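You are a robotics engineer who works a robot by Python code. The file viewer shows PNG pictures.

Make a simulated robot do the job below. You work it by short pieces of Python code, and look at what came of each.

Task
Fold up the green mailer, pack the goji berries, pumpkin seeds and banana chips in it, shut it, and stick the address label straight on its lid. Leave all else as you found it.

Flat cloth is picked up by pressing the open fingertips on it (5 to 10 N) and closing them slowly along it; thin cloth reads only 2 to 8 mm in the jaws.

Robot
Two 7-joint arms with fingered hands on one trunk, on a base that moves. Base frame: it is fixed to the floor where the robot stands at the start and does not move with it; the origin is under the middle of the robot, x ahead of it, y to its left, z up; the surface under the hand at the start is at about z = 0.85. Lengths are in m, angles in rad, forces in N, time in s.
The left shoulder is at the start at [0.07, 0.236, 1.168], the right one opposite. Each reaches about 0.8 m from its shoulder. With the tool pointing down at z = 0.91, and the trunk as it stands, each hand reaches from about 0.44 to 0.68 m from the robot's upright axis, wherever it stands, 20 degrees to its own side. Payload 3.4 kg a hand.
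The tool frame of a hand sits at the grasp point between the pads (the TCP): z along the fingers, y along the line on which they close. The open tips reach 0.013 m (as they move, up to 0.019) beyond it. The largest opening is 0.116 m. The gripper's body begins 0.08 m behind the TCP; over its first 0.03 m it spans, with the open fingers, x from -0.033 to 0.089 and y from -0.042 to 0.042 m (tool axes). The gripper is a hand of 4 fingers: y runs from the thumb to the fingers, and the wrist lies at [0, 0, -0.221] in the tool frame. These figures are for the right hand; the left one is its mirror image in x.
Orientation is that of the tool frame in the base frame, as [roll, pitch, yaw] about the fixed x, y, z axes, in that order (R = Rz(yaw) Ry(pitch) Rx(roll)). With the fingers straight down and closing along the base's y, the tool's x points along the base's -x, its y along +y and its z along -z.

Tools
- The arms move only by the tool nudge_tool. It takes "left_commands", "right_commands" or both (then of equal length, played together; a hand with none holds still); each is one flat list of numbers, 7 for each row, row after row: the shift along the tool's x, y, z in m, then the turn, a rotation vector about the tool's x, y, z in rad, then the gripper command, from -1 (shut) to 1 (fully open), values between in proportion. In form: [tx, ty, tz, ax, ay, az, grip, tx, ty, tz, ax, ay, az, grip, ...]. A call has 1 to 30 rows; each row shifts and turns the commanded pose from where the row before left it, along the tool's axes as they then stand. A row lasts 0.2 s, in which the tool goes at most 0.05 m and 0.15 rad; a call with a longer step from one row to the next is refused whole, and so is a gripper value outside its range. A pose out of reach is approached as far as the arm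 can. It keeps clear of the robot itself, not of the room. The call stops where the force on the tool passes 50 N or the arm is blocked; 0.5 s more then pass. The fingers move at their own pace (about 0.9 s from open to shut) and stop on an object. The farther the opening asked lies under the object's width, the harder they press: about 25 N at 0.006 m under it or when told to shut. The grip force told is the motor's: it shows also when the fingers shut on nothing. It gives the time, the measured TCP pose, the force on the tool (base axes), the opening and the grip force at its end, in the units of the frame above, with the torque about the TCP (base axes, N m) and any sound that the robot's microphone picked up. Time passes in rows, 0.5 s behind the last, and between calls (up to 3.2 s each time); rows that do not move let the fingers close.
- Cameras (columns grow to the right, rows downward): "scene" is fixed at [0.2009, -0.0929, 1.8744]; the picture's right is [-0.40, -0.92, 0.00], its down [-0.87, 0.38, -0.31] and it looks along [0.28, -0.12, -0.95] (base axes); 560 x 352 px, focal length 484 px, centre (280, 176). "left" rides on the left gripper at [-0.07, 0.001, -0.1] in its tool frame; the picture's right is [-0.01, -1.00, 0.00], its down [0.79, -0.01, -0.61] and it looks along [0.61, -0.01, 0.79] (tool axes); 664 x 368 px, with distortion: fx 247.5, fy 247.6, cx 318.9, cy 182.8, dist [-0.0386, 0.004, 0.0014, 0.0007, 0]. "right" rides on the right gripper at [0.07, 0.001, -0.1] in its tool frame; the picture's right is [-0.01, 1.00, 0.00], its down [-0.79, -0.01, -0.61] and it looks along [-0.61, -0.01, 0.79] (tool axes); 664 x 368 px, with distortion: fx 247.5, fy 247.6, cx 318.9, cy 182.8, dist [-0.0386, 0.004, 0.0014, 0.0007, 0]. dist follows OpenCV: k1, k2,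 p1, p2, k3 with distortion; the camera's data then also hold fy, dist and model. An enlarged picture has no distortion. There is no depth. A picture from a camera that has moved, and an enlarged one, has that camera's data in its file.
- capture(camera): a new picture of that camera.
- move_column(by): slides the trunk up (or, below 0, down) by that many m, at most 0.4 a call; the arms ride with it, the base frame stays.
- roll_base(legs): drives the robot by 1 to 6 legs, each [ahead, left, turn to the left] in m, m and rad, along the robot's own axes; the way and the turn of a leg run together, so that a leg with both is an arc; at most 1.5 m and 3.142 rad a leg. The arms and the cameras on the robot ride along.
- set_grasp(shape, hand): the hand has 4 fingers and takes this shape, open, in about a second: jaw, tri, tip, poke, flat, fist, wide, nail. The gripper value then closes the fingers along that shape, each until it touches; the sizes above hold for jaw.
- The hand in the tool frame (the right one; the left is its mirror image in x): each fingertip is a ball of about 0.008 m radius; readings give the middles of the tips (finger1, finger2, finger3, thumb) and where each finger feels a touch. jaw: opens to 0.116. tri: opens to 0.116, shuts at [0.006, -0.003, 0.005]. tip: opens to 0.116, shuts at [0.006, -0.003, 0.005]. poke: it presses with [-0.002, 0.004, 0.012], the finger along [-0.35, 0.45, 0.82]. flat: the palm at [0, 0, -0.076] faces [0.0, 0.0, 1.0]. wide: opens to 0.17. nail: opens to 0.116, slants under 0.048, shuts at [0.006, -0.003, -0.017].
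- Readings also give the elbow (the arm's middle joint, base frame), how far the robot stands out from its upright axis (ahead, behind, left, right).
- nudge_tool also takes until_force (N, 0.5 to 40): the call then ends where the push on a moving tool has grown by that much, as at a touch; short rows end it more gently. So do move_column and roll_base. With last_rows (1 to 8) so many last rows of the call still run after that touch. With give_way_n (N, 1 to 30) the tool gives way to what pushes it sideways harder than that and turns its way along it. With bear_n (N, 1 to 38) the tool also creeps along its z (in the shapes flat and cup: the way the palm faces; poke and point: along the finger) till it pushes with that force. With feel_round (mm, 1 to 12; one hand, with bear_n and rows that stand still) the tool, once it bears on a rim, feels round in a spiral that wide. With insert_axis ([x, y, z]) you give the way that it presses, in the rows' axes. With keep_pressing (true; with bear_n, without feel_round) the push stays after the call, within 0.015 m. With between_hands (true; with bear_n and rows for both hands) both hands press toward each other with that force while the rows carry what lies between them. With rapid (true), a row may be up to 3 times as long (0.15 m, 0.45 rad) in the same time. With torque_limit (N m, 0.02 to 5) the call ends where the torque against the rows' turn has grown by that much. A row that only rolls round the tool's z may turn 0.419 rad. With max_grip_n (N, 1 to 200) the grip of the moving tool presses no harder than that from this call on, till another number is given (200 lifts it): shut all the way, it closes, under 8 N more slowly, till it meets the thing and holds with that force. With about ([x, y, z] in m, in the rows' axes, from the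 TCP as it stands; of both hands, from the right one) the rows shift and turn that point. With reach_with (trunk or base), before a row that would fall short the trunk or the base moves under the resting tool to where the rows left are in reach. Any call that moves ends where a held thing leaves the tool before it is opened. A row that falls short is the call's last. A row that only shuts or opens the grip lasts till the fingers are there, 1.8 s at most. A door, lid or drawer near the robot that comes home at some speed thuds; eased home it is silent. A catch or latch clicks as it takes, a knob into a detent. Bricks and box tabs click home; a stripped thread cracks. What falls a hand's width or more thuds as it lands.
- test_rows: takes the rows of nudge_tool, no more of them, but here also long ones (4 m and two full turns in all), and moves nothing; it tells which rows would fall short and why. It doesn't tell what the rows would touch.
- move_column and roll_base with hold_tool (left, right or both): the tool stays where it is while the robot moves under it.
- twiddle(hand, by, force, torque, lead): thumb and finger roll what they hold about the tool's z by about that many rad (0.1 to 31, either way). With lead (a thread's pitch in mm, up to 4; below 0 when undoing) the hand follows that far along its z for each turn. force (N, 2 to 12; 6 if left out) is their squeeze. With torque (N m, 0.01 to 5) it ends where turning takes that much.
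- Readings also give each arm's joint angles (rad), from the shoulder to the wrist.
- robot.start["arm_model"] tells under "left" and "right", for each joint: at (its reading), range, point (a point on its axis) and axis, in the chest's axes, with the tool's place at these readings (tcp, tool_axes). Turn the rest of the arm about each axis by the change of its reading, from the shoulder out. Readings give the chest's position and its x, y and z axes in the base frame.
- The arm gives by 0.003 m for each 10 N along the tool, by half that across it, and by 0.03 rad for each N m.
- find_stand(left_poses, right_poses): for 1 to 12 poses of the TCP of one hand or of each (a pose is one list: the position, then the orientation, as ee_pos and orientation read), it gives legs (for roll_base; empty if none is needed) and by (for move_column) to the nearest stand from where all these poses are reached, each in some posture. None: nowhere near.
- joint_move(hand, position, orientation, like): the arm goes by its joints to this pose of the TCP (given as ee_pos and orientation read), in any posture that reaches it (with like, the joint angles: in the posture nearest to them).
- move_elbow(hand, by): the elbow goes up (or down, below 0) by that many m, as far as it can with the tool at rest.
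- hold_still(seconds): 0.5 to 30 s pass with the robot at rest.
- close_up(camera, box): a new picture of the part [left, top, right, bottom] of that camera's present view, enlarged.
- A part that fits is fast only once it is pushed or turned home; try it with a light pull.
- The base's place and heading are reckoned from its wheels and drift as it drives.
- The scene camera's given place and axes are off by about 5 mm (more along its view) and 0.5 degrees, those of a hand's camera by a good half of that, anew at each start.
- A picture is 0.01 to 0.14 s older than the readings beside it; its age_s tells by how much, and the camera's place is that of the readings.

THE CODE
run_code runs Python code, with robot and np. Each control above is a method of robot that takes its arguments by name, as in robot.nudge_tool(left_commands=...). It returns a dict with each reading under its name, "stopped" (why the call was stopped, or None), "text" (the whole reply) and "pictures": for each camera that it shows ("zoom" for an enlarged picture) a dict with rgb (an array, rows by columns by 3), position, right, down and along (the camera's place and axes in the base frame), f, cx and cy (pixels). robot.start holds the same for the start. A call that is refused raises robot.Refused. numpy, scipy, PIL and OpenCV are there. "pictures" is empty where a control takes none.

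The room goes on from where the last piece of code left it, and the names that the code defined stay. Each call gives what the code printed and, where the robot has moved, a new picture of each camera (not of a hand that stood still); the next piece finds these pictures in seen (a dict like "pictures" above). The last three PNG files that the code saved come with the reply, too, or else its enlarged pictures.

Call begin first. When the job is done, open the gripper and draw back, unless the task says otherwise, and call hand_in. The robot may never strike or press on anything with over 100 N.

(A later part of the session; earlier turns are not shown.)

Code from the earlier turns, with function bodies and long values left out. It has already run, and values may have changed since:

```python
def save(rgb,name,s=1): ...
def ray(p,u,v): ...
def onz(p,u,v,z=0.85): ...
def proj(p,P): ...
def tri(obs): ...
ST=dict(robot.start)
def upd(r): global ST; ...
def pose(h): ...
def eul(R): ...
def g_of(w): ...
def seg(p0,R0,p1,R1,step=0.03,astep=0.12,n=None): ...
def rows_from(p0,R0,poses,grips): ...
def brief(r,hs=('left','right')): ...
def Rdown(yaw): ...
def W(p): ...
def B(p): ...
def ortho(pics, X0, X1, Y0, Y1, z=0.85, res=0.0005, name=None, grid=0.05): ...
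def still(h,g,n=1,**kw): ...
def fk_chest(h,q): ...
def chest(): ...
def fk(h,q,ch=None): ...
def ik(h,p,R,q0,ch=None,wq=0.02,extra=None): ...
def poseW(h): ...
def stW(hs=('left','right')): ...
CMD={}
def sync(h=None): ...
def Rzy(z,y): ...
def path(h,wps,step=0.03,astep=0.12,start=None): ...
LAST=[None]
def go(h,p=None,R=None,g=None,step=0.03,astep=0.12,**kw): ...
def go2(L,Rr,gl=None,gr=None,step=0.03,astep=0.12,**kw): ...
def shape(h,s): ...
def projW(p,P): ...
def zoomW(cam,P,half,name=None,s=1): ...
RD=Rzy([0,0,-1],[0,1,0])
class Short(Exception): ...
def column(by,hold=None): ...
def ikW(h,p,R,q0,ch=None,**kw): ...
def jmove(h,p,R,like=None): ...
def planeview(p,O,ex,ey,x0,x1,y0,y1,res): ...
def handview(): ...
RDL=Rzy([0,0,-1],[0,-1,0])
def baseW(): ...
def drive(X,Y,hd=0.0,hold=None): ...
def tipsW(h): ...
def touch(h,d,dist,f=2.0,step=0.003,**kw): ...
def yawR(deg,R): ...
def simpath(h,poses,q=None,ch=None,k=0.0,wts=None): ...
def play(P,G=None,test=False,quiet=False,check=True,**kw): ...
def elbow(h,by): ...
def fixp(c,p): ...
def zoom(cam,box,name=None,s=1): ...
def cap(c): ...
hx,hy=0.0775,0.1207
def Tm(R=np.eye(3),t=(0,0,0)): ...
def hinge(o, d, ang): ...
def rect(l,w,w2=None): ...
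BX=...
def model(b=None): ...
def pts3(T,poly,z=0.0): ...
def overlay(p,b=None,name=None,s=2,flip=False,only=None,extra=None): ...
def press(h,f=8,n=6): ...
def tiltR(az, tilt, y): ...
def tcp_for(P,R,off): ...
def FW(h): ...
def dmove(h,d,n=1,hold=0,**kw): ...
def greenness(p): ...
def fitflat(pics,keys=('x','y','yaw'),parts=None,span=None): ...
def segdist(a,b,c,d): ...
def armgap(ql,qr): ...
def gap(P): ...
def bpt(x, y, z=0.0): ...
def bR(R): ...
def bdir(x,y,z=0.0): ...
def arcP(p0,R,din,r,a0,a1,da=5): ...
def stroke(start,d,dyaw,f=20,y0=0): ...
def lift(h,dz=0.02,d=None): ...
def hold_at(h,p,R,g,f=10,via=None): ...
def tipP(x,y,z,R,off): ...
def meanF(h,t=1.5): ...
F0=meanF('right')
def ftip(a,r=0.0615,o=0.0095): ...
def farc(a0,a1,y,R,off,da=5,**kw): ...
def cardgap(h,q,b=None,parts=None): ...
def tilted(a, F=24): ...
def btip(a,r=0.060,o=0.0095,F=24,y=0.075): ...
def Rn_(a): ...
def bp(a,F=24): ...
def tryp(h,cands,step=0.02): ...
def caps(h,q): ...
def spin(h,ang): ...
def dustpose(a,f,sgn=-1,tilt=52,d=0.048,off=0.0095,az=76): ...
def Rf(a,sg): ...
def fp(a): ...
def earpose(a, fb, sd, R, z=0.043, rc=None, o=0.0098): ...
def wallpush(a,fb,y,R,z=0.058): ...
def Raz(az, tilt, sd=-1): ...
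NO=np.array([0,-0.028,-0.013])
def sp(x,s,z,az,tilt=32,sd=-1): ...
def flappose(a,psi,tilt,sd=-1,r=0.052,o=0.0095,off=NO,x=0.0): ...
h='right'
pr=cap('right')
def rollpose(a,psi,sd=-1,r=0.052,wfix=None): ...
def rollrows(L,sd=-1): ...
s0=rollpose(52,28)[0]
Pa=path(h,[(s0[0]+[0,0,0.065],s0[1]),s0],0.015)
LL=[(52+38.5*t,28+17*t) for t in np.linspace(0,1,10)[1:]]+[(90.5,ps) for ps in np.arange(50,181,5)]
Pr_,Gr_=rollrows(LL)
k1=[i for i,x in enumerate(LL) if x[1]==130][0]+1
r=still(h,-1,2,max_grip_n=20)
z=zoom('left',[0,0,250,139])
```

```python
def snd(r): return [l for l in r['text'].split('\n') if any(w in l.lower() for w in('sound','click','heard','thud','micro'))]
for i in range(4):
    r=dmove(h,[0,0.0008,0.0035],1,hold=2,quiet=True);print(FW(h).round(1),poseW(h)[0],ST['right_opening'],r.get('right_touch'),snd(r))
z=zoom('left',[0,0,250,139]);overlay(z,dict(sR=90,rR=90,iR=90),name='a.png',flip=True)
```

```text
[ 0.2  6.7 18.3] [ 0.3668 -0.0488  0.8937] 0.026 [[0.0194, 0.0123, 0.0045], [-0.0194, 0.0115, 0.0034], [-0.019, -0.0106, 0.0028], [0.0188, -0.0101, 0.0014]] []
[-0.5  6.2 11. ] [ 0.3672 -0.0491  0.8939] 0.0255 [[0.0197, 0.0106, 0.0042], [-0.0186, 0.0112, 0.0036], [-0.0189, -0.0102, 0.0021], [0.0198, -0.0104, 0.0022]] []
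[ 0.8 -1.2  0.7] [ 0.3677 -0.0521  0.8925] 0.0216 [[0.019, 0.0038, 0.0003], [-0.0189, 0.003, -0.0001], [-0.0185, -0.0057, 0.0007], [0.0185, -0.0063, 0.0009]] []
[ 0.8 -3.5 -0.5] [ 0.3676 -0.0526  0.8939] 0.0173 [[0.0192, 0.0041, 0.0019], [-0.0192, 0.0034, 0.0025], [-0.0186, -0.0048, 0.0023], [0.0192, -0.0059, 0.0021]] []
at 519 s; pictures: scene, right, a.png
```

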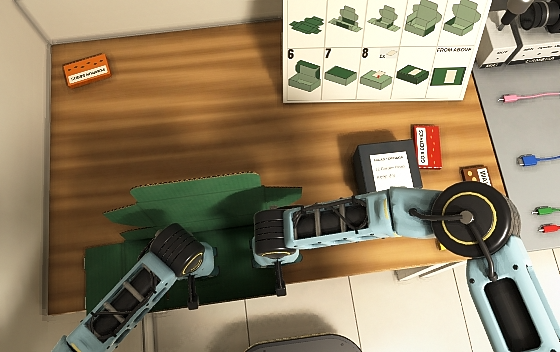

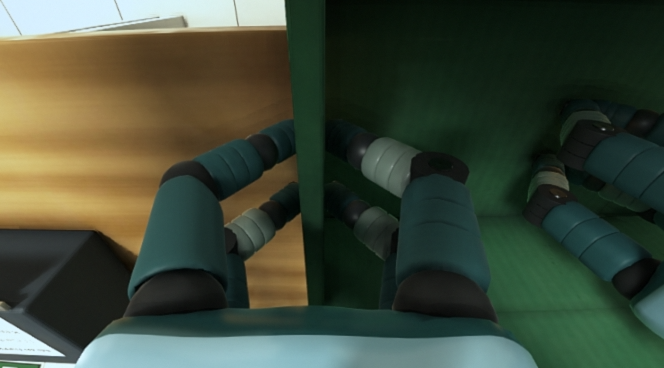

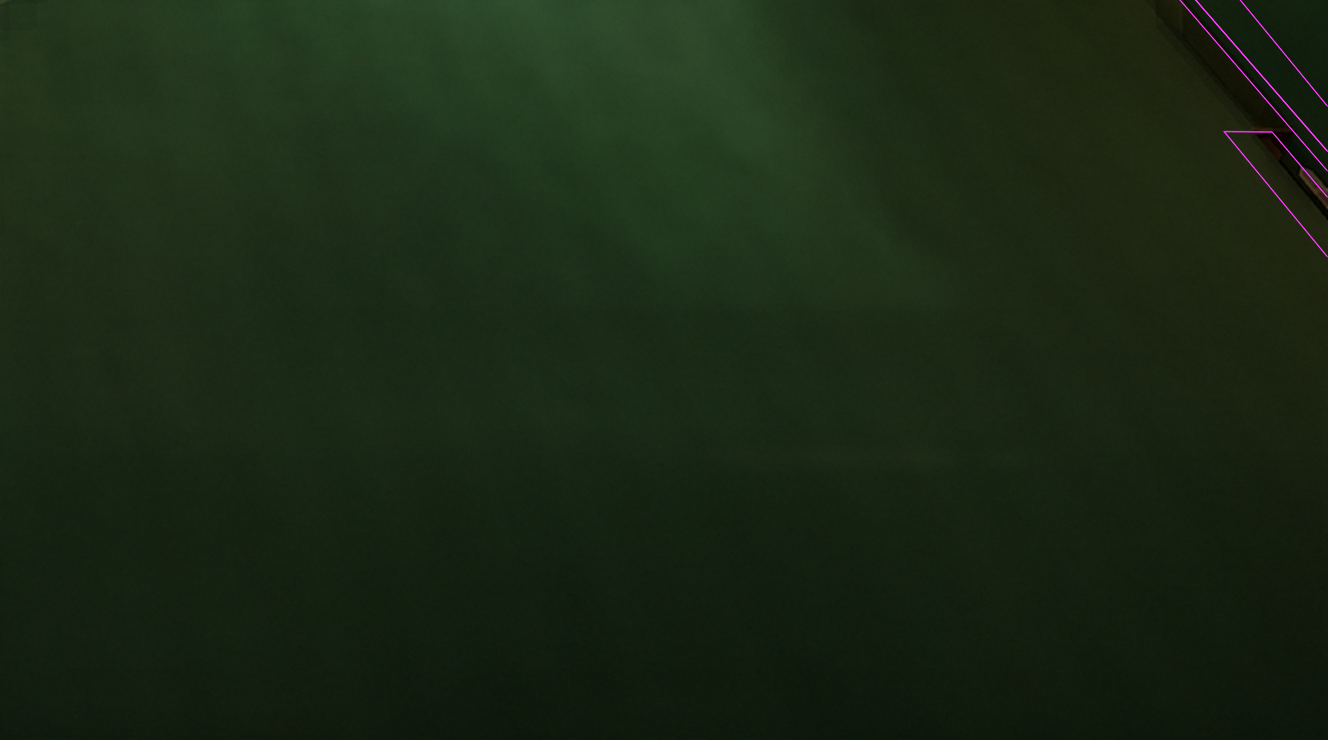

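```python
print(LAST[0]['text'])
zoomW('left',bpt(-0.04,-0.114,0.003),60,'a.png',2)
r=still(h,g_of(0.03),2);print(snd(r),r.get('right_touch'),FW(h))
zoomW('left',bpt(-0.04,-0.114,0.003),60,'b.png',2)
```

```text
time: 519.1
left_ee_pos: [0.3819, 0.0028, 0.8657]
left_orientation: [3.136, -0.008, -0.273]
left_wrist_force: [-1.1, 0.2, 21.7]
left_mean force: [-2.09, 0.35, 21.16]
left_still pressing with: 22
left_torque: [-0.07, -0.04, 0.02]
left_opening: 0.0
left_gripper_force: 25.4
left_shape: jaw
left_fingertips: [[-0.0189, 0.0065, 0.004], [0.0186, 0.0039, 0.0044], [0.0188, -0.0041, 0.0043], [-0.0191, -0.0029, 0.0028]]
left_joint angles: [0.426, 0.766, -0.88, 1.887, 0.801, -1.552, -0.731]
left_elbow: [0.2271, 0.2695, 1.1092]
right_ee_pos: [0.3397, -0.1501, 0.8939]
right_orientation: [3.14, 0.004, 2.871]
right_wrist_force: [-0.2, -3.6, -0.5]
right_mean force: [0.47, -3.51, -0.12]
right_torque: [-0.02, -0.04, -0.04]
right_opening: 0.0173
right_gripper_force: 19.6
right_shape: jaw
right_fingertips: [[0.0191, 0.0094, 0.0021], [-0.0187, 0.0092, 0.0019], [-0.0189, -0.0105, 0.0017], [0.0189, -0.0101, 0.0013]]
right_touch: [[0.0192, 0.0041, 0.0019], [-0.0192, 0.0034, 0.0025], [-0.0186, -0.0048, 0.0023], [0.0192, -0.0059, 0.0021]]
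right_joint angles: [1.592, -0.009, -2.175, 1.504, 1.632, -0.97, -0.087]
right_elbow: [0.2211, -0.3766, 1.2854]
right joints allow a turn about the tool's z of: [3.142, -2.793]
trunk travel left (down, up): [-0.804, 0.136]
robot x, y, heading: [-0.0498, -0.0798, -0.275]
stands out: [0.444, 0.263, 0.485, 0.301]
chest position: [-0.0513, -0.08, 1.2955]
chest axes: [[0.9622, -0.2724, -0.0011], [0.2724, 0.9622, 0.0007], [0.0009, -0.001, 1.0]]
['heard: click, click'] None [-0.2014  1.086  -0.5   ]
at 521 s; pictures: scene, right, a.png, b.png
```

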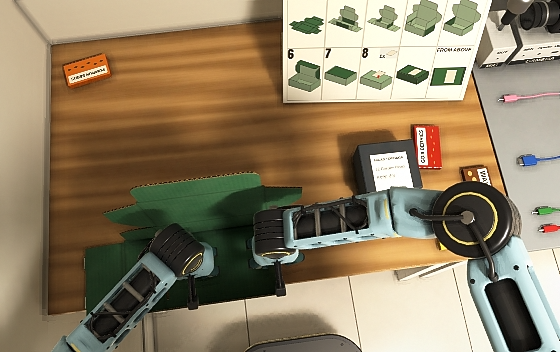

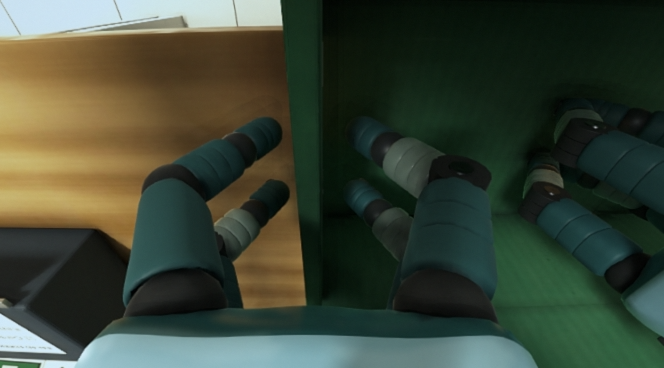

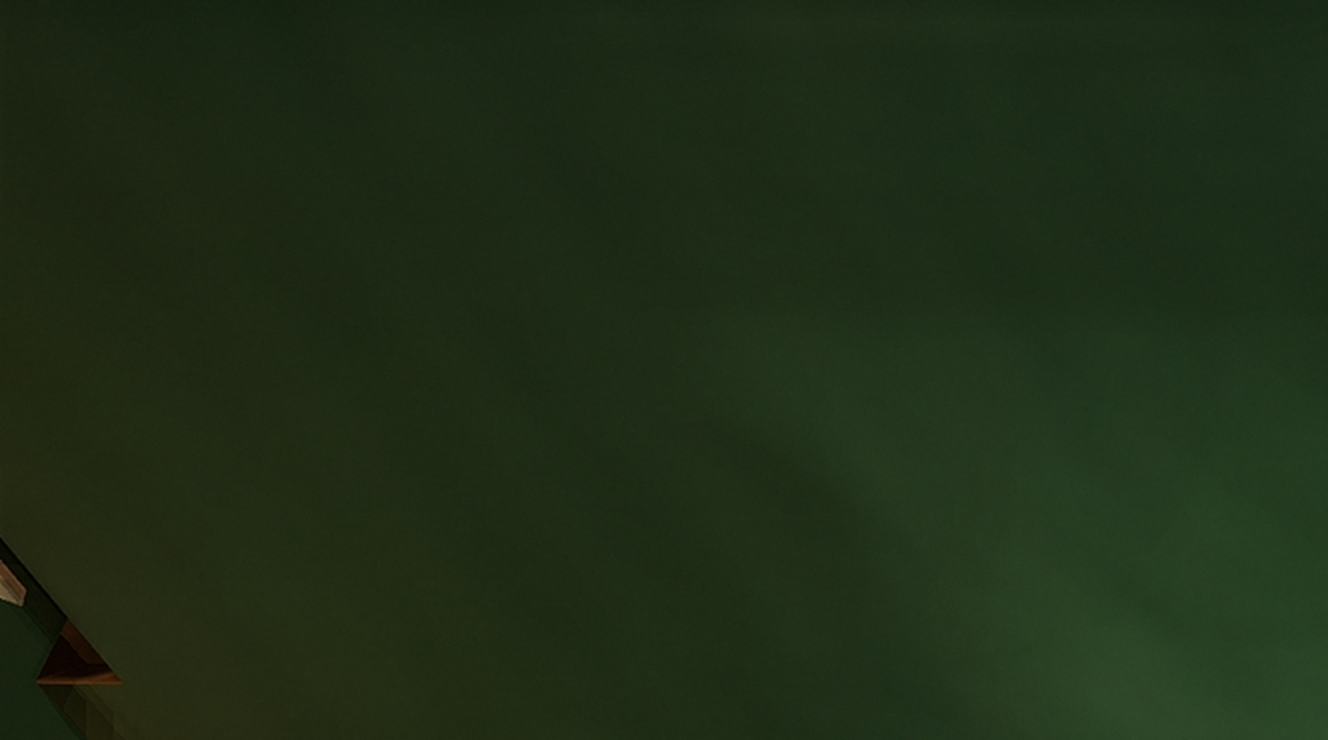

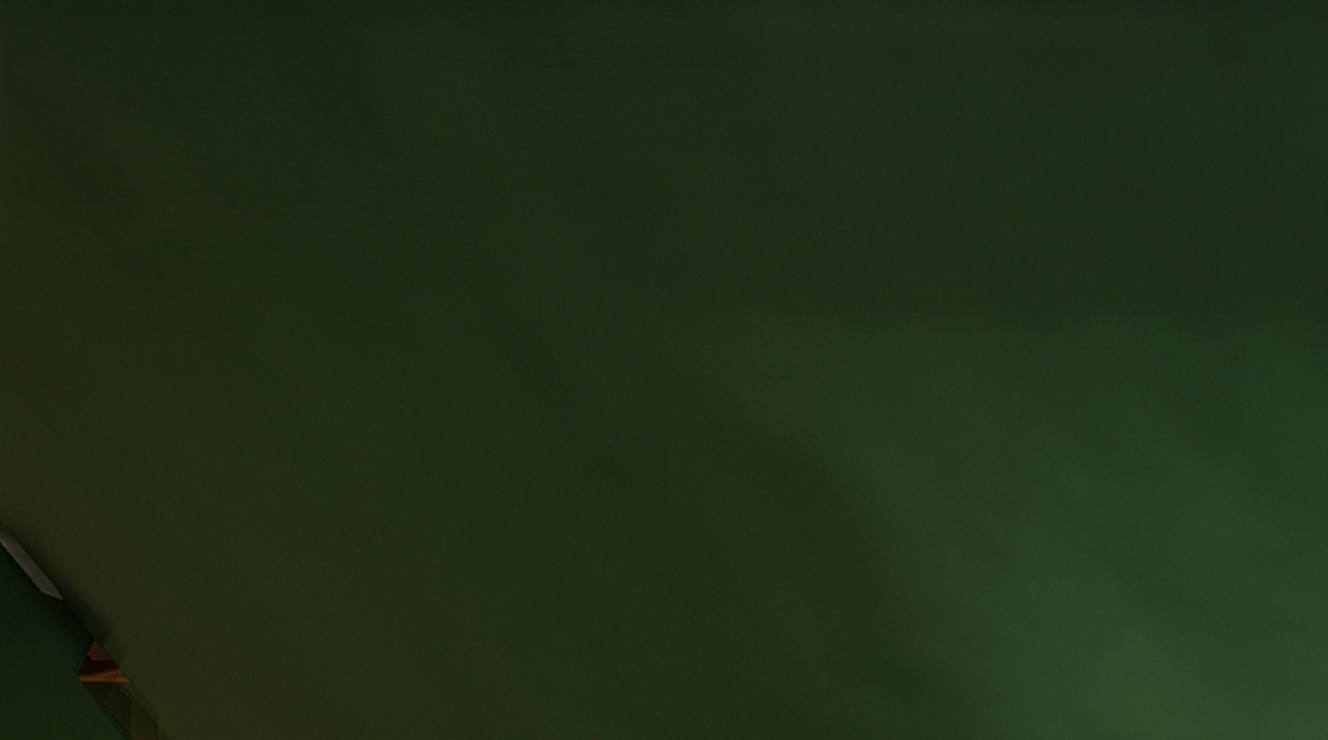

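```python
BX.update(sR=90,rR=90,iR=90,eFR=90,eBR=90)
lift('left',0.03);go('left',CMD['left'][0]+[-0.015,0,0.1])
sync('right');still('right',-1,1,max_grip_n=12);print(ST['right_opening'],FW('right'))
dmove('right',[-0.006,-0.143,0.001],14);print(FW('right'),snd(LAST[0]))
still('right',g_of(0.03));dmove('right',[0,0,0.09],5)
BX.update(x=BX['x']-0.006,y=BX['y']-0.143)
zs=zoom('scene',[100,120,430,327]);fitflat([zs],parts=['sL','iL','rL']);overlay(zs,name='a.png');stW()
```

```text
0.0058 [0.1925 0.0541 0.    ]
[-0.5235 -0.3549 -0.8   ] []
fit {'x': np.float64(0.3755), 'y': np.float64(-0.0772), 'yaw': np.float64(-1.6089)} 4.460668563842773
  left p [0.3525 0.1052 0.9875] y [ 0. -1.  0.] z [ 0. -0. -1.] F [-0.3  0.6  0.4] op 0.0 elb [0.167 0.34  1.149] q [ 0.58  0.87 -0.8   2.16  1.04 -1.82 -0.58]
  right p [ 0.3594 -0.1957  0.9877] y [-0.  1.  0.] z [ 0.  0. -1.] F [-0.4  0.4  0.4] op 0.0313 elb [ 0.277 -0.458  1.34 ] q [ 1.81  0.6  -2.12  2.04  1.57 -1.12 -0.19]
at 532 s; pictures: scene, right, left, a.png
```

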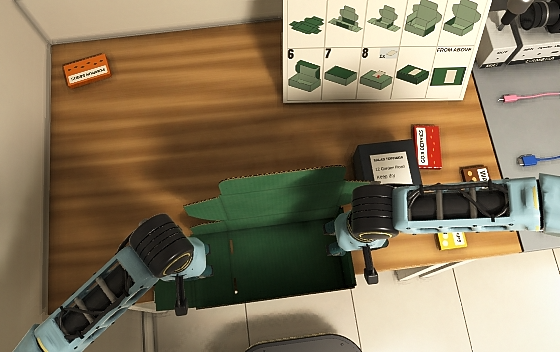

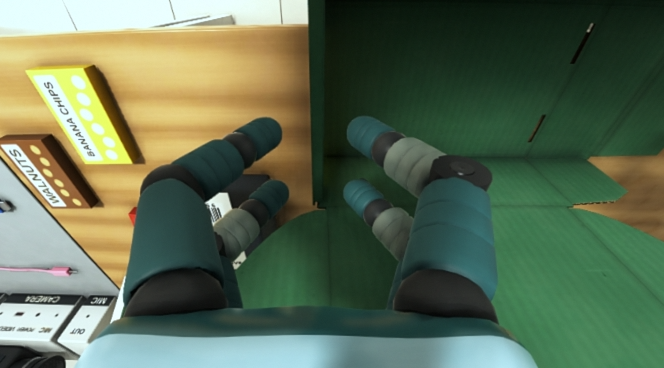

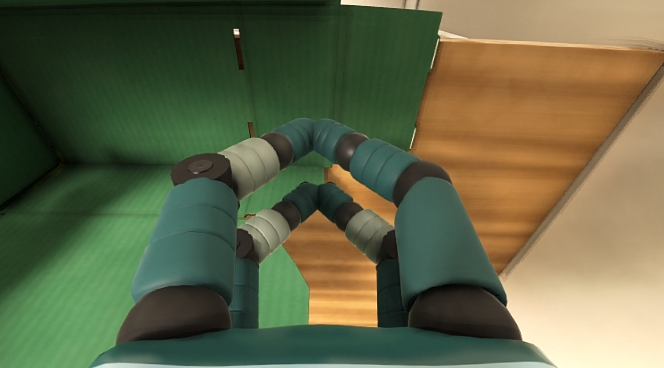

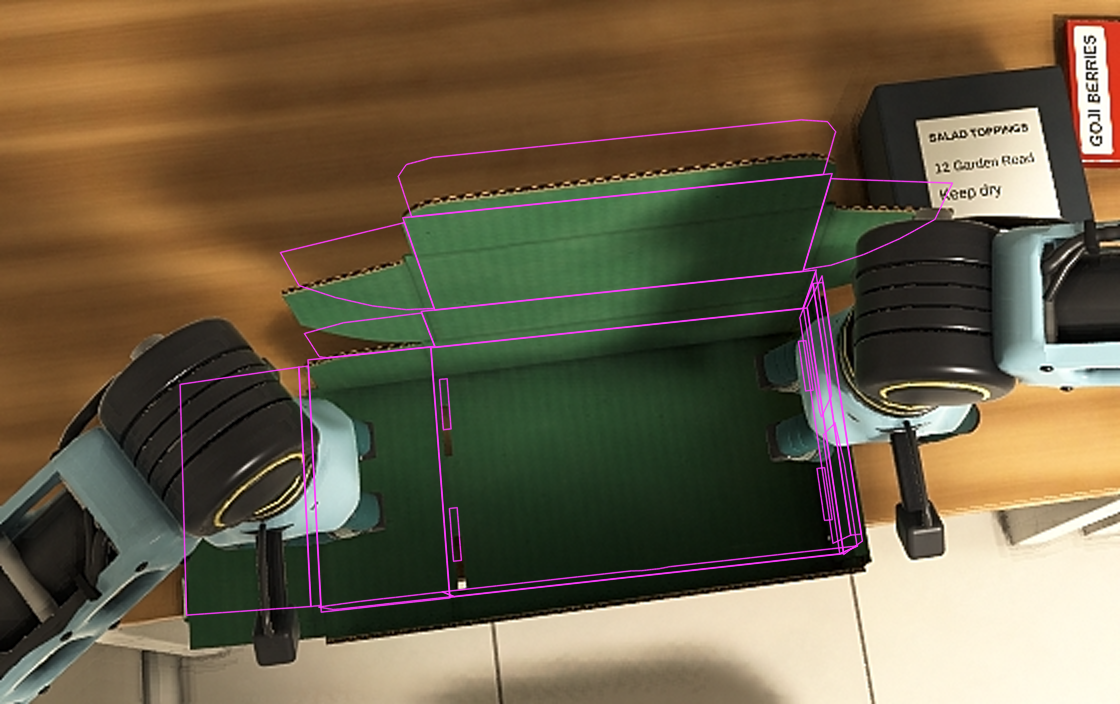

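```python
BX.update(x=0.358,y=-0.079,yaw=0.0)
drive(-0.04,-0.15);stW()
go('left',[0.36,0.06,0.97],RDL,1)
pl=cap('left');overlay(pl,name='a.png',flip=False)
zs=zoom('scene',[140,170,380,321]);overlay(zs,name='b.png')
```

```text
drive None (array([-0.0417, -0.1472]), np.float64(-0.0029833074368902923)) [0.429, 0.263, 0.502, 0.444]
  left p [0.3379 0.0444 0.9887] y [-0. -1. -0.] z [ 0.  0. -1.] F [-0.7 -0.3  0.2] op 0.0 elb [0.153 0.286 1.149] q [ 0.58  0.86 -0.8   2.16  1.04 -1.82 -0.58]
  right p [ 0.3458 -0.2565  0.9873] y [-0.01  1.    0.01] z [ 0.    0.01 -1.  ] F [0.9 0.7 0. ] op 0.0313 elb [ 0.263 -0.514  1.343] q [ 1.81  0.6  -2.12  2.04  1.57 -1.12 -0.19]
at 535 s; pictures: scene, right, left, a.png, b.png
```

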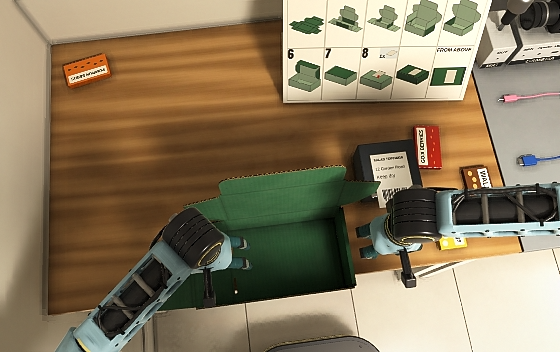

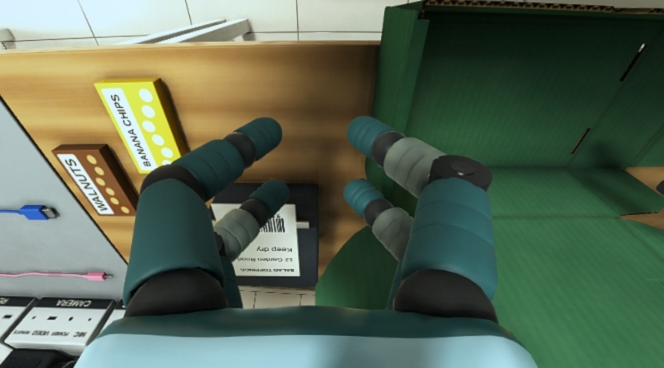

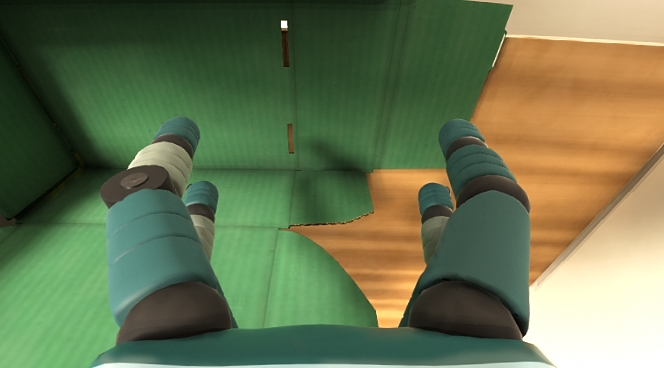

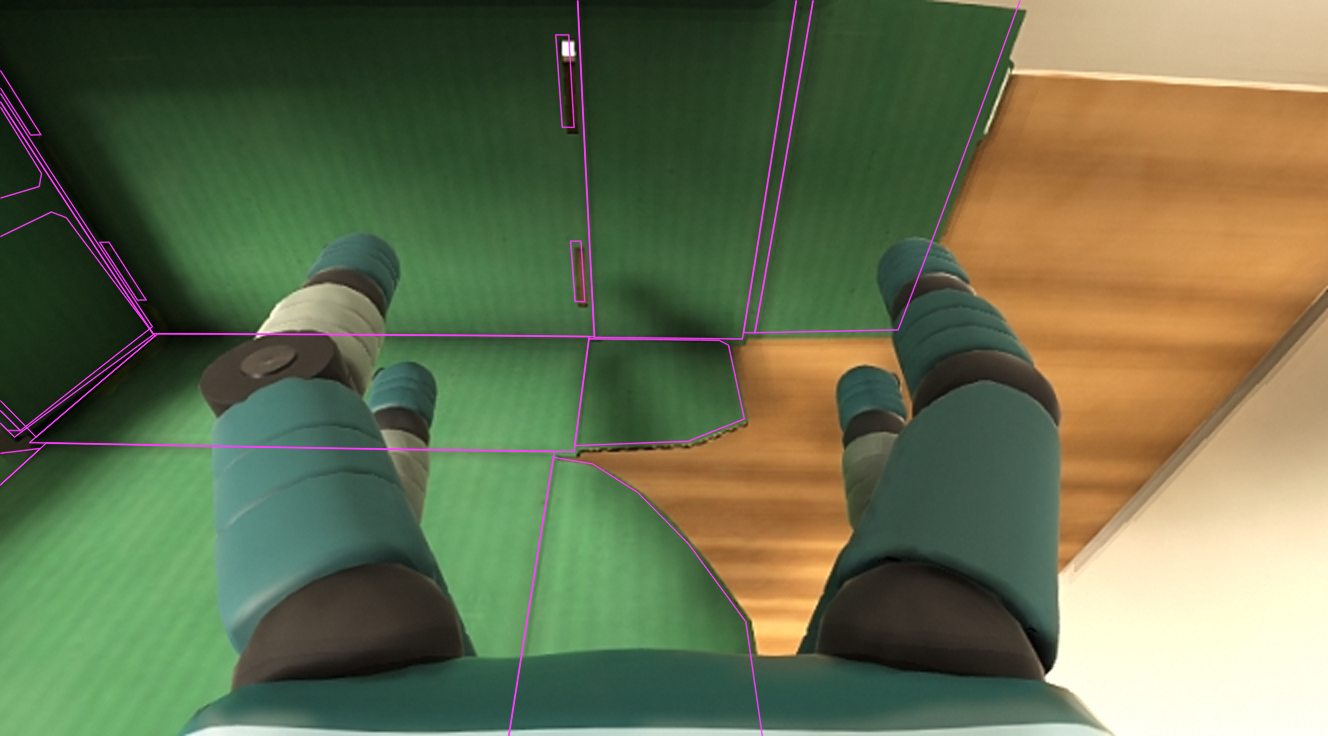

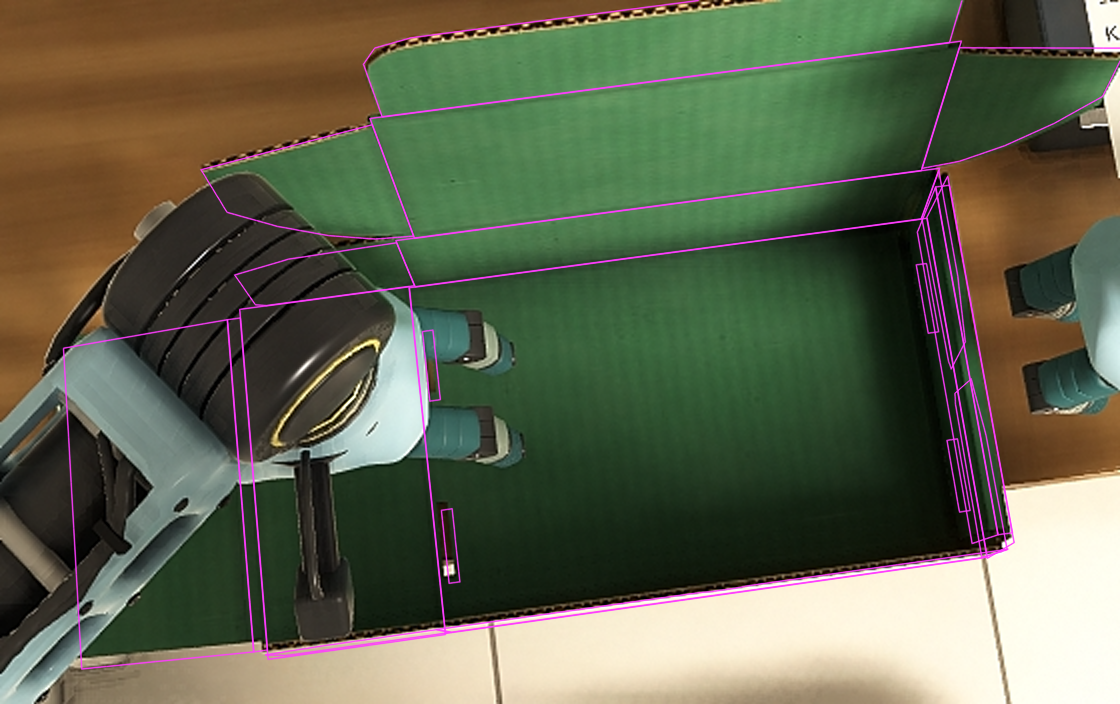

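```python
BX.update(x=0.3607,y=-0.078,yaw=0.0,F=87,Bk=87)
go('left',[0.33,0.1,0.99],RDL,-1)
go('right',bpt(0.005,-0.025,0.13),bR(RD),1);go('right',bpt(0.005,-0.025,0.024))
touch('right',[0,0,-1],0.02,2,quiet=True);press('right',22,4)
REL=bR(tiltR(-90,50,[0,-1,0]));h='left'
Pe=[earpose(a,-1,1,REL) for a in np.linspace(-14,134,25)]
Pa=path(h,[(Pe[0][0]+bdir(0,0.02,0.075),REL),Pe[0]],0.02)
Pe2=[earpose(a,1,1,REL) for a in np.linspace(-18,135,26)]
play({h:Pa+Pe},test=True);print(gap({h:Pa+Pe}));print([x[0].round(1) for x in simpath(h,Pa+Pe,k=0.1)[::8]]);stW()
```

```text
left elbow/wrist max Y 0.366
test: every row is in reach
0.063
[array([ 0.4,  1.2, -0.6,  2.2,  1.2, -1.6, -0.7]), array([ 0.1,  1.7, -0.9,  2.1,  2.5, -0.7, -2. ]), array([ 0.1,  1.4, -0.9,  1.9,  2.3, -0.8, -1.9]), array([ 0.2,  1.3, -0.9,  1.7,  2.2, -0.9, -1.7]), array([ 0.3,  1.1, -0.9,  1.7,  2. , -0.9, -1.6])]
  left p [0.3273 0.1026 0.9892] y [ 0. -1.  0.] z [-0. -0. -1.] F [0.2 0.1 0.3] op 0.0 elb [0.116 0.319 1.181] q [ 0.5   1.08 -0.69  2.21  1.14 -1.71 -0.68]
  right p [ 0.3681 -0.0983  0.8618] y [-0.01  1.   -0.  ] z [ 0. -0. -1.] F [-1.8 -0.7 20.5] op 0.1158 elb [ 0.296 -0.351  1.244] q [ 1.43 -0.04 -2.11  1.32  1.56 -1.02 -0.18]
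at 542 s; pictures: scene, right, left
```

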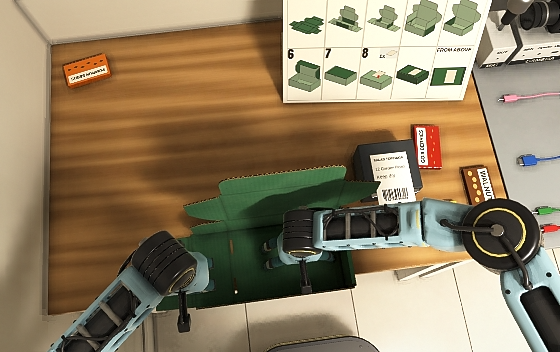

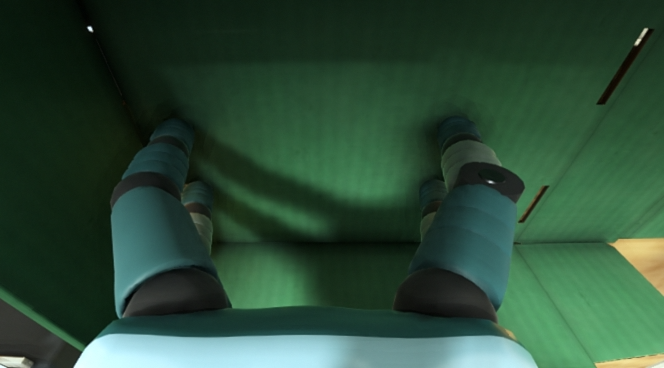

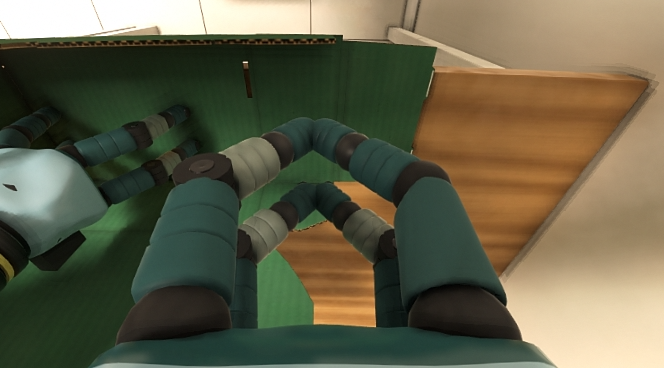

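```python
YMAX=0.358
lift('right',0.02);drive(-0.04,-0.175,hold='both')
go('right',bpt(0.005,-0.025,0.024),bR(RD));touch('right',[0,0,-1],0.02,2,quiet=True);press('right',22,4)
Pa=path(h,[(Pe[0][0]+bdir(0,0.02,0.075),REL),Pe[0]],0.02)
if play({h:Pa+Pe},test=True):
    play({h:Pa});play({h:Pe});overlay(zoom('scene',[130,190,330,316]),dict(eFL=134),name='a.png')
    play({h:[earpose(a,-1,1,REL) for a in np.linspace(125,65,8)]})
    bk=-REL[:,2]*0.068
    Pa=path(h,[(CMD[h][0]+bk+bdir(0,0.015),REL),(Pe2[0][0]+bk,REL),Pe2[0]],0.02)
    overlay(zoom('scene',[130,190,330,316]),dict(eFL=90),name='b.png')
    play({h:Pa+Pe2},test=True)
stW()
```

```text
drive None (array([-0.0407, -0.1756]), np.float64(0.002016692563109712)) [0.45, 0.263, 0.561, 0.291]
left elbow/wrist max Y 0.339
test: every row is in reach
left elbow/wrist max Y 0.332
test: every row is in reach
  left p [0.3171 0.0847 0.8975] y [-0.01 -0.65  0.76] z [-0.   -0.76 -0.65] F [0.1 0.3 0.4] op 0.0 elb [0.075 0.322 1.21 ] q [ 0.31  1.3  -0.94  1.68  2.25 -0.95 -1.83]
  right p [ 0.3665 -0.1026  0.8638] y [0. 1. 0.] z [ 0.  0. -1.] F [-1.3 -0.4 22.5] op 0.1154 elb [ 0.295 -0.357  1.232] q [ 1.4  -0.1  -2.08  1.25  1.55 -1.05 -0.17]
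at 559 s; pictures: scene, left, a.png, b.png
```

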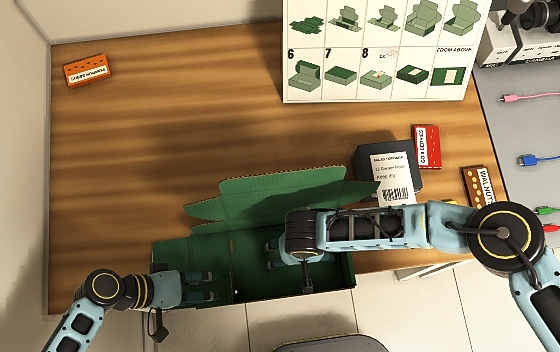

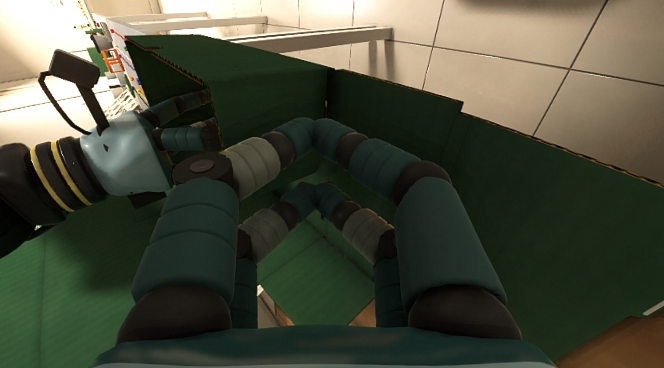

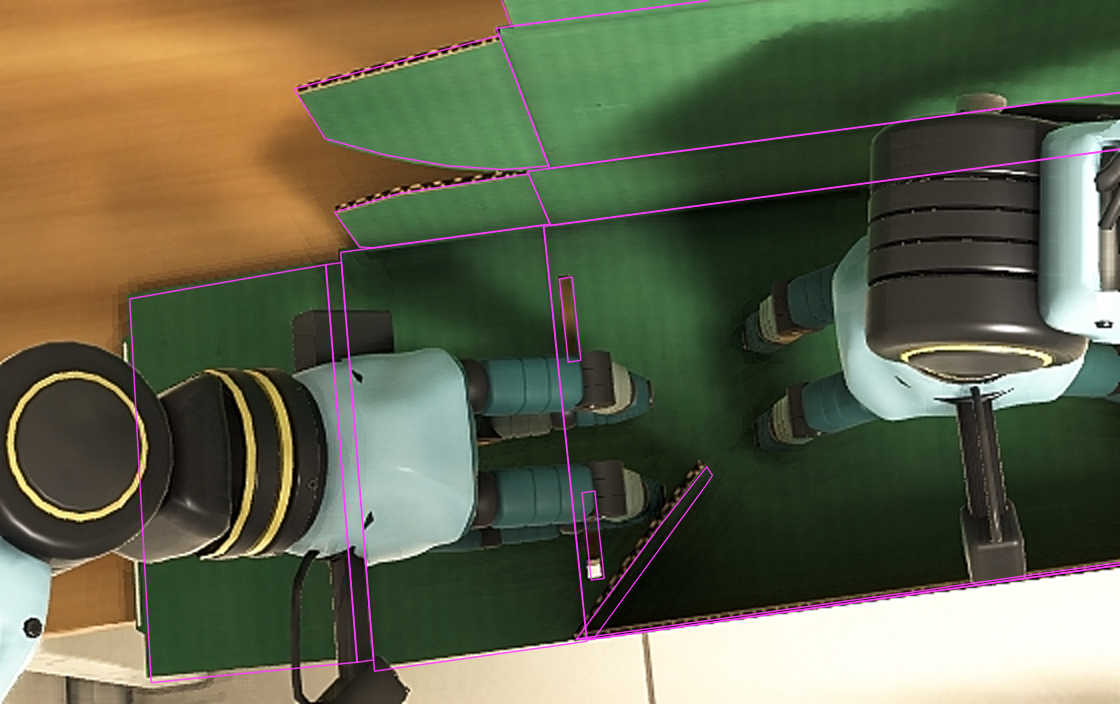

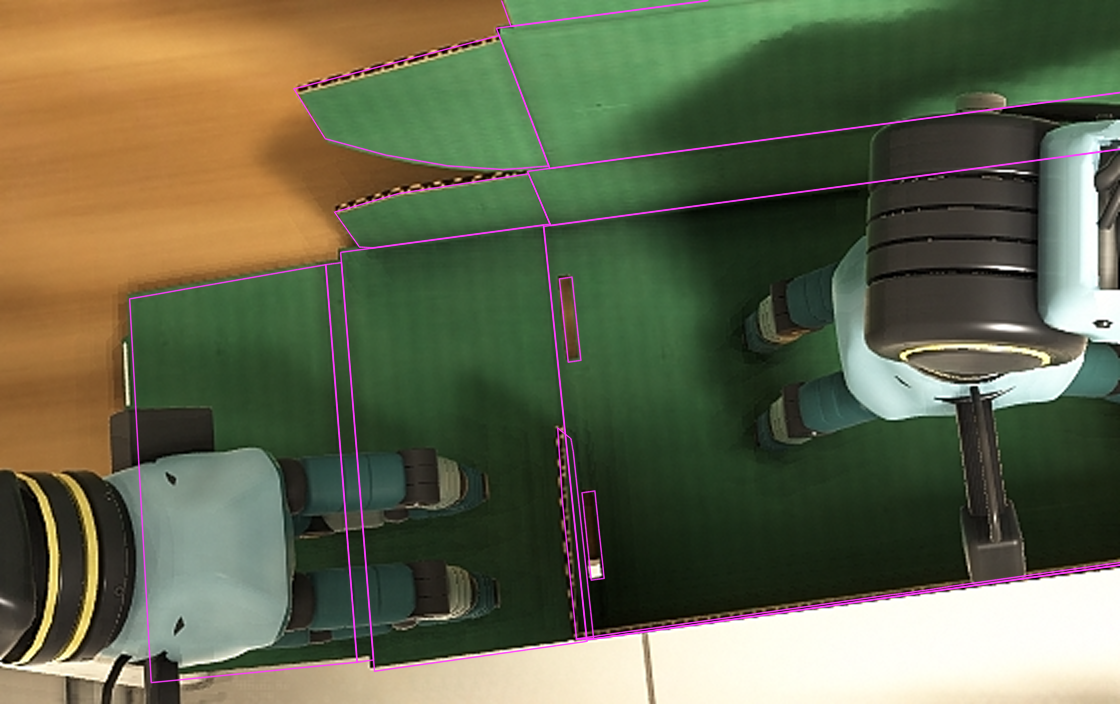

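```python
BX.update(eFL=90)
play({h:Pa});play({h:Pe2})
play({h:[earpose(a,1,1,REL) for a in np.linspace(125,65,8)]})
go(h,CMD[h][0]+bdir(-0.04,0.04,0.045))
overlay(zoom('scene',[130,190,330,316]),dict(eBL=90),name='b.png')
BX.update(eBL=90)
def Raz(az,tilt,sd=-1):
    a=-sd*az;return bR(tiltR(a,tilt,[np.cos(np.radians(a)),np.sin(np.radians(a)),0]))
Pa=path(h,[(bpt(-0.06,0.26,0.08),Raz(45,30,1)),sp(-0.11,0.152,0.04,0,32,1),sp(-0.11,0.152,-0.012,0,32,1)],0.02)
Pb=path(h,[sp(-0.062,0.152,-0.012,0,32,1)],0.008,start=Pa[-1])
Pc=path(h,[sp(-0.062,0.152,0.011,0,32,1),sp(-0.052,0.15,0.025,0,40,1)],0.008,start=Pb[-1])
Pc2=[sp(-0.052+0.052*t,0.15-0.012*np.clip(2*t-1,0,1),0.025+0.003*t,90*t,40,1) for t in np.linspace(0,1,16)[1:]]
Pd=[flappose(a,14*min(1,a/30),40-10*np.clip((a-30)/60,0,1),1) for a in np.arange(14,92,3.85)]
Pe_=[flappose(90.5,ps,30,1) for ps in np.arange(18,63,4)]
PP=Pa+Pb+Pc+Pc2+Pd+Pe_
play({h:PP},test=True);print([x[0].round(1) for x in simpath(h,PP,k=0.1)[::10]],Pb[-1][0]+Pb[-1][1]@NO)
```

```text
left elbow/wrist max Y 0.339
test: every row is in reach
[array([ 0.4,  1.4, -0.8,  1.6,  2.3, -1.1, -1.7]), array([-0.7,  2.3, -0.5,  2.2,  2.1,  0.4, -0.4]), array([-1.2,  2.1, -0. ,  2.1,  2.8,  0.7, -0.8]), array([-1. ,  2. , -0.1,  2.1,  2.7,  0.6, -0.9]), array([-0.2,  1.2, -0.2,  1.7,  1.9, -0.9, -1.4]), array([ 0.1,  1.1, -0.4,  1.7,  1.8, -1.3, -1.5]), array([ 0.3,  1.1, -0.5,  1.9,  1.6, -1.3, -1.1]), array([ 0.5,  1. , -0.7,  2. ,  1.4, -1.3, -0.9])] [0.2987 0.1947 0.838 ]
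at 572 s; pictures: scene, left, b.png
```

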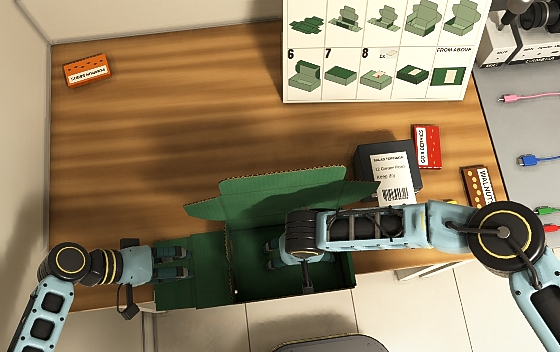

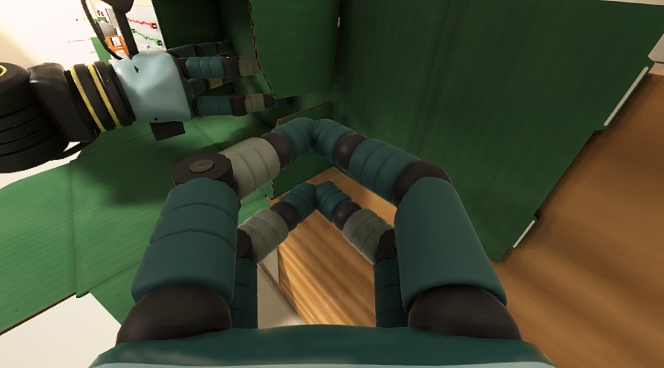

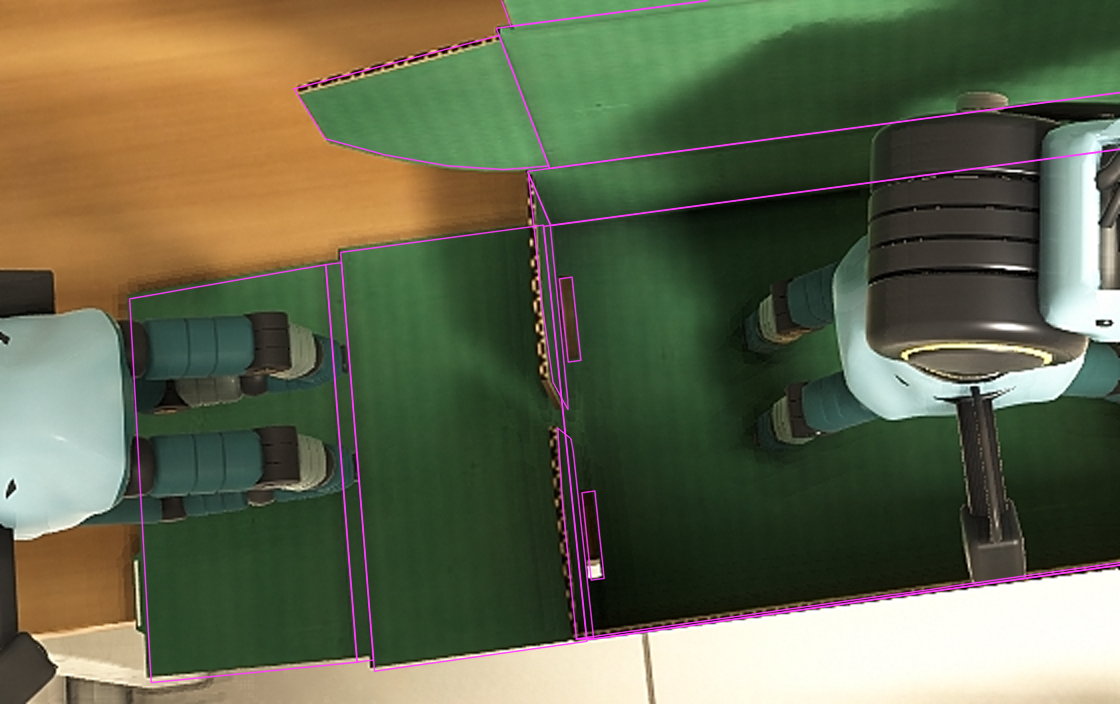

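```python
lift('right',0.02);go('right',bpt(0.008,-0.047,0.025),bR(RD),-1,step=0.012)
touch('right',[0,0,-1],0.02,2,quiet=True);press('right',22,4)
go(h,bpt(-0.04,0.24,0.085),Raz(70,30,1));shape(h,'nail');still(h,g_of(0.048))
elbow('left',-0.12)
Pa=path(h,[sp(-0.11,0.152,0.04,0,32,1),sp(-0.11,0.152,-0.012,0,32,1)],0.02)
PP=Pa+Pb+Pc+Pc2+Pd+Pe_
play({h:PP},test=True);print([x[0].round(1) for x in simpath(h,PP,k=0.1)[::8]],gap({h:PP}));stW()
```

```text
elbow left None [0.0214 0.3354 1.2675]
left elbow/wrist max Y 0.338
test: every row is in reach
[array([ 1.6,  1.7, -2.2,  2. ,  1.8, -0.7, -1. ]), array([ 1.5,  1.9, -2.3,  2.3,  0.6, -0.5,  0.7]), array([ 1.7,  1.5, -2.8,  2.1, -0. , -0.6,  1.7]), array([ 1.6,  1.6, -2.5,  2.2,  0. , -0.6,  1.5]), array([ 1. ,  1.6, -1.8,  1.9,  2.2, -0.2, -1.1]), array([ 1. ,  1.3, -1.6,  1.5,  2.3, -1. , -1.8]), array([ 1. ,  1.4, -1.4,  1.7,  2.1, -1. , -1.5]), array([ 1. ,  1.3, -1.3,  2. ,  1.9, -1.1, -1.1]), array([ 1. ,  1.2, -1.2,  2. ,  1.7, -1.1, -0.9]), array([ 0.9,  1.1, -1.2,  2. ,  1.6, -1.1, -0.8])] 0.02
  left p [0.3217 0.1582 0.9373] y [ 0.3  -0.81  0.5 ] z [ 0.18 -0.47 -0.87] F [ 0.9 -0.3  0. ] op 0.0486 elb [0.021 0.335 1.267] q [ 1.68  1.68 -2.2   2.    1.86 -0.82 -1.15]
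  right p [ 0.3693 -0.1258  0.8632] y [-0.  1. -0.] z [-0. -0. -1.] F [-0.4 -5.7 20.9] op 0.0132 elb [ 0.296 -0.38   1.234] q [ 1.43 -0.02 -2.07  1.34  1.53 -1.06 -0.17]
at 584 s; pictures: scene, right, left
```

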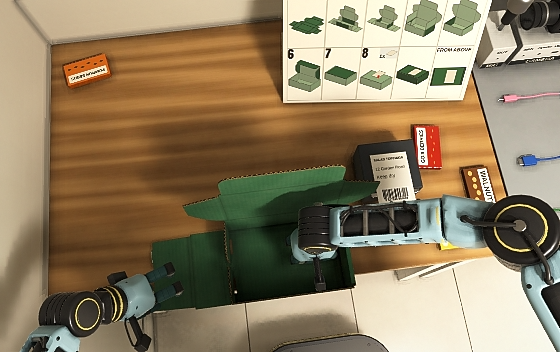

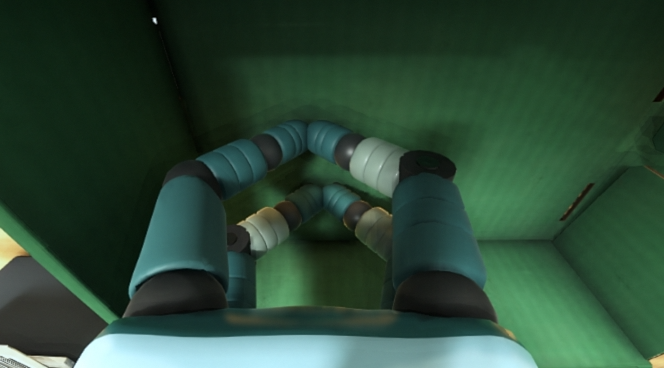

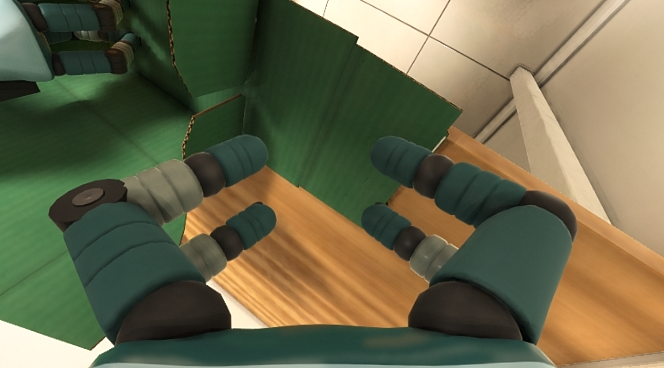

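```python
lift('right',0.02);still('right',-1,3);go('right',bpt(0.008,-0.047,0.025),bR(RD))
touch('right',[0,0,-1],0.02,2,quiet=True);press('right',22,4);stW(['right'])
ps,Rs=sp(-0.11,0.152,0.06,0,32,1)
for q0 in ([0.0,0.2,0.3,2.2,0,-1.2,0.8],[-0.2,0.5,0.2,2.2,0.3,-1.2,0.8]):
    q,ep,er,pts=ikW('left',ps,Rs,q0);print(q.round(2),ep,pts[3])
    PP=path(h,[sp(-0.11,0.152,-0.012,0,32,1)],0.02,start=(ps,Rs))+Pb+Pc+Pc2+Pd+Pe_
    o=simpath(h,PP,q=q,k=0.1);print([x[0].round(1) for x in o[::8]],max(x[1][3][1] for x in o))
```

```text
Traceback (most recent call last):
  File "code42", line 3, in lift
    dmove(h,[0,0,dz] if d is None else d,max(2,int(np.ceil(dz/0.012))),quiet=True);sync(h)
    ~~~~~^^^^^^^^^^^^^^^^^^^^^^^^^^^^^^^^^^^^^^^^^^^^^^^^^^^^^^^^^^^^^^^^^^^^^^^^^
  File "code29", line 5, in dmove
    return play({h:P},**kw)
  File "code26", line 9, in play
    return _play(P,G,test,quiet,**kw)
  File "code13", line 26, in play
    if 'until_force' not in kw: raise Short(str(r['stopped']))
                                ^^^^^^^^^^^^^^^^^^^^^^^^^^^^^^
Short: stopped in row 2 (right hand): the held thing left the tool; the commanded pose is now the measured one
at 585 s; pictures: scene, right
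```

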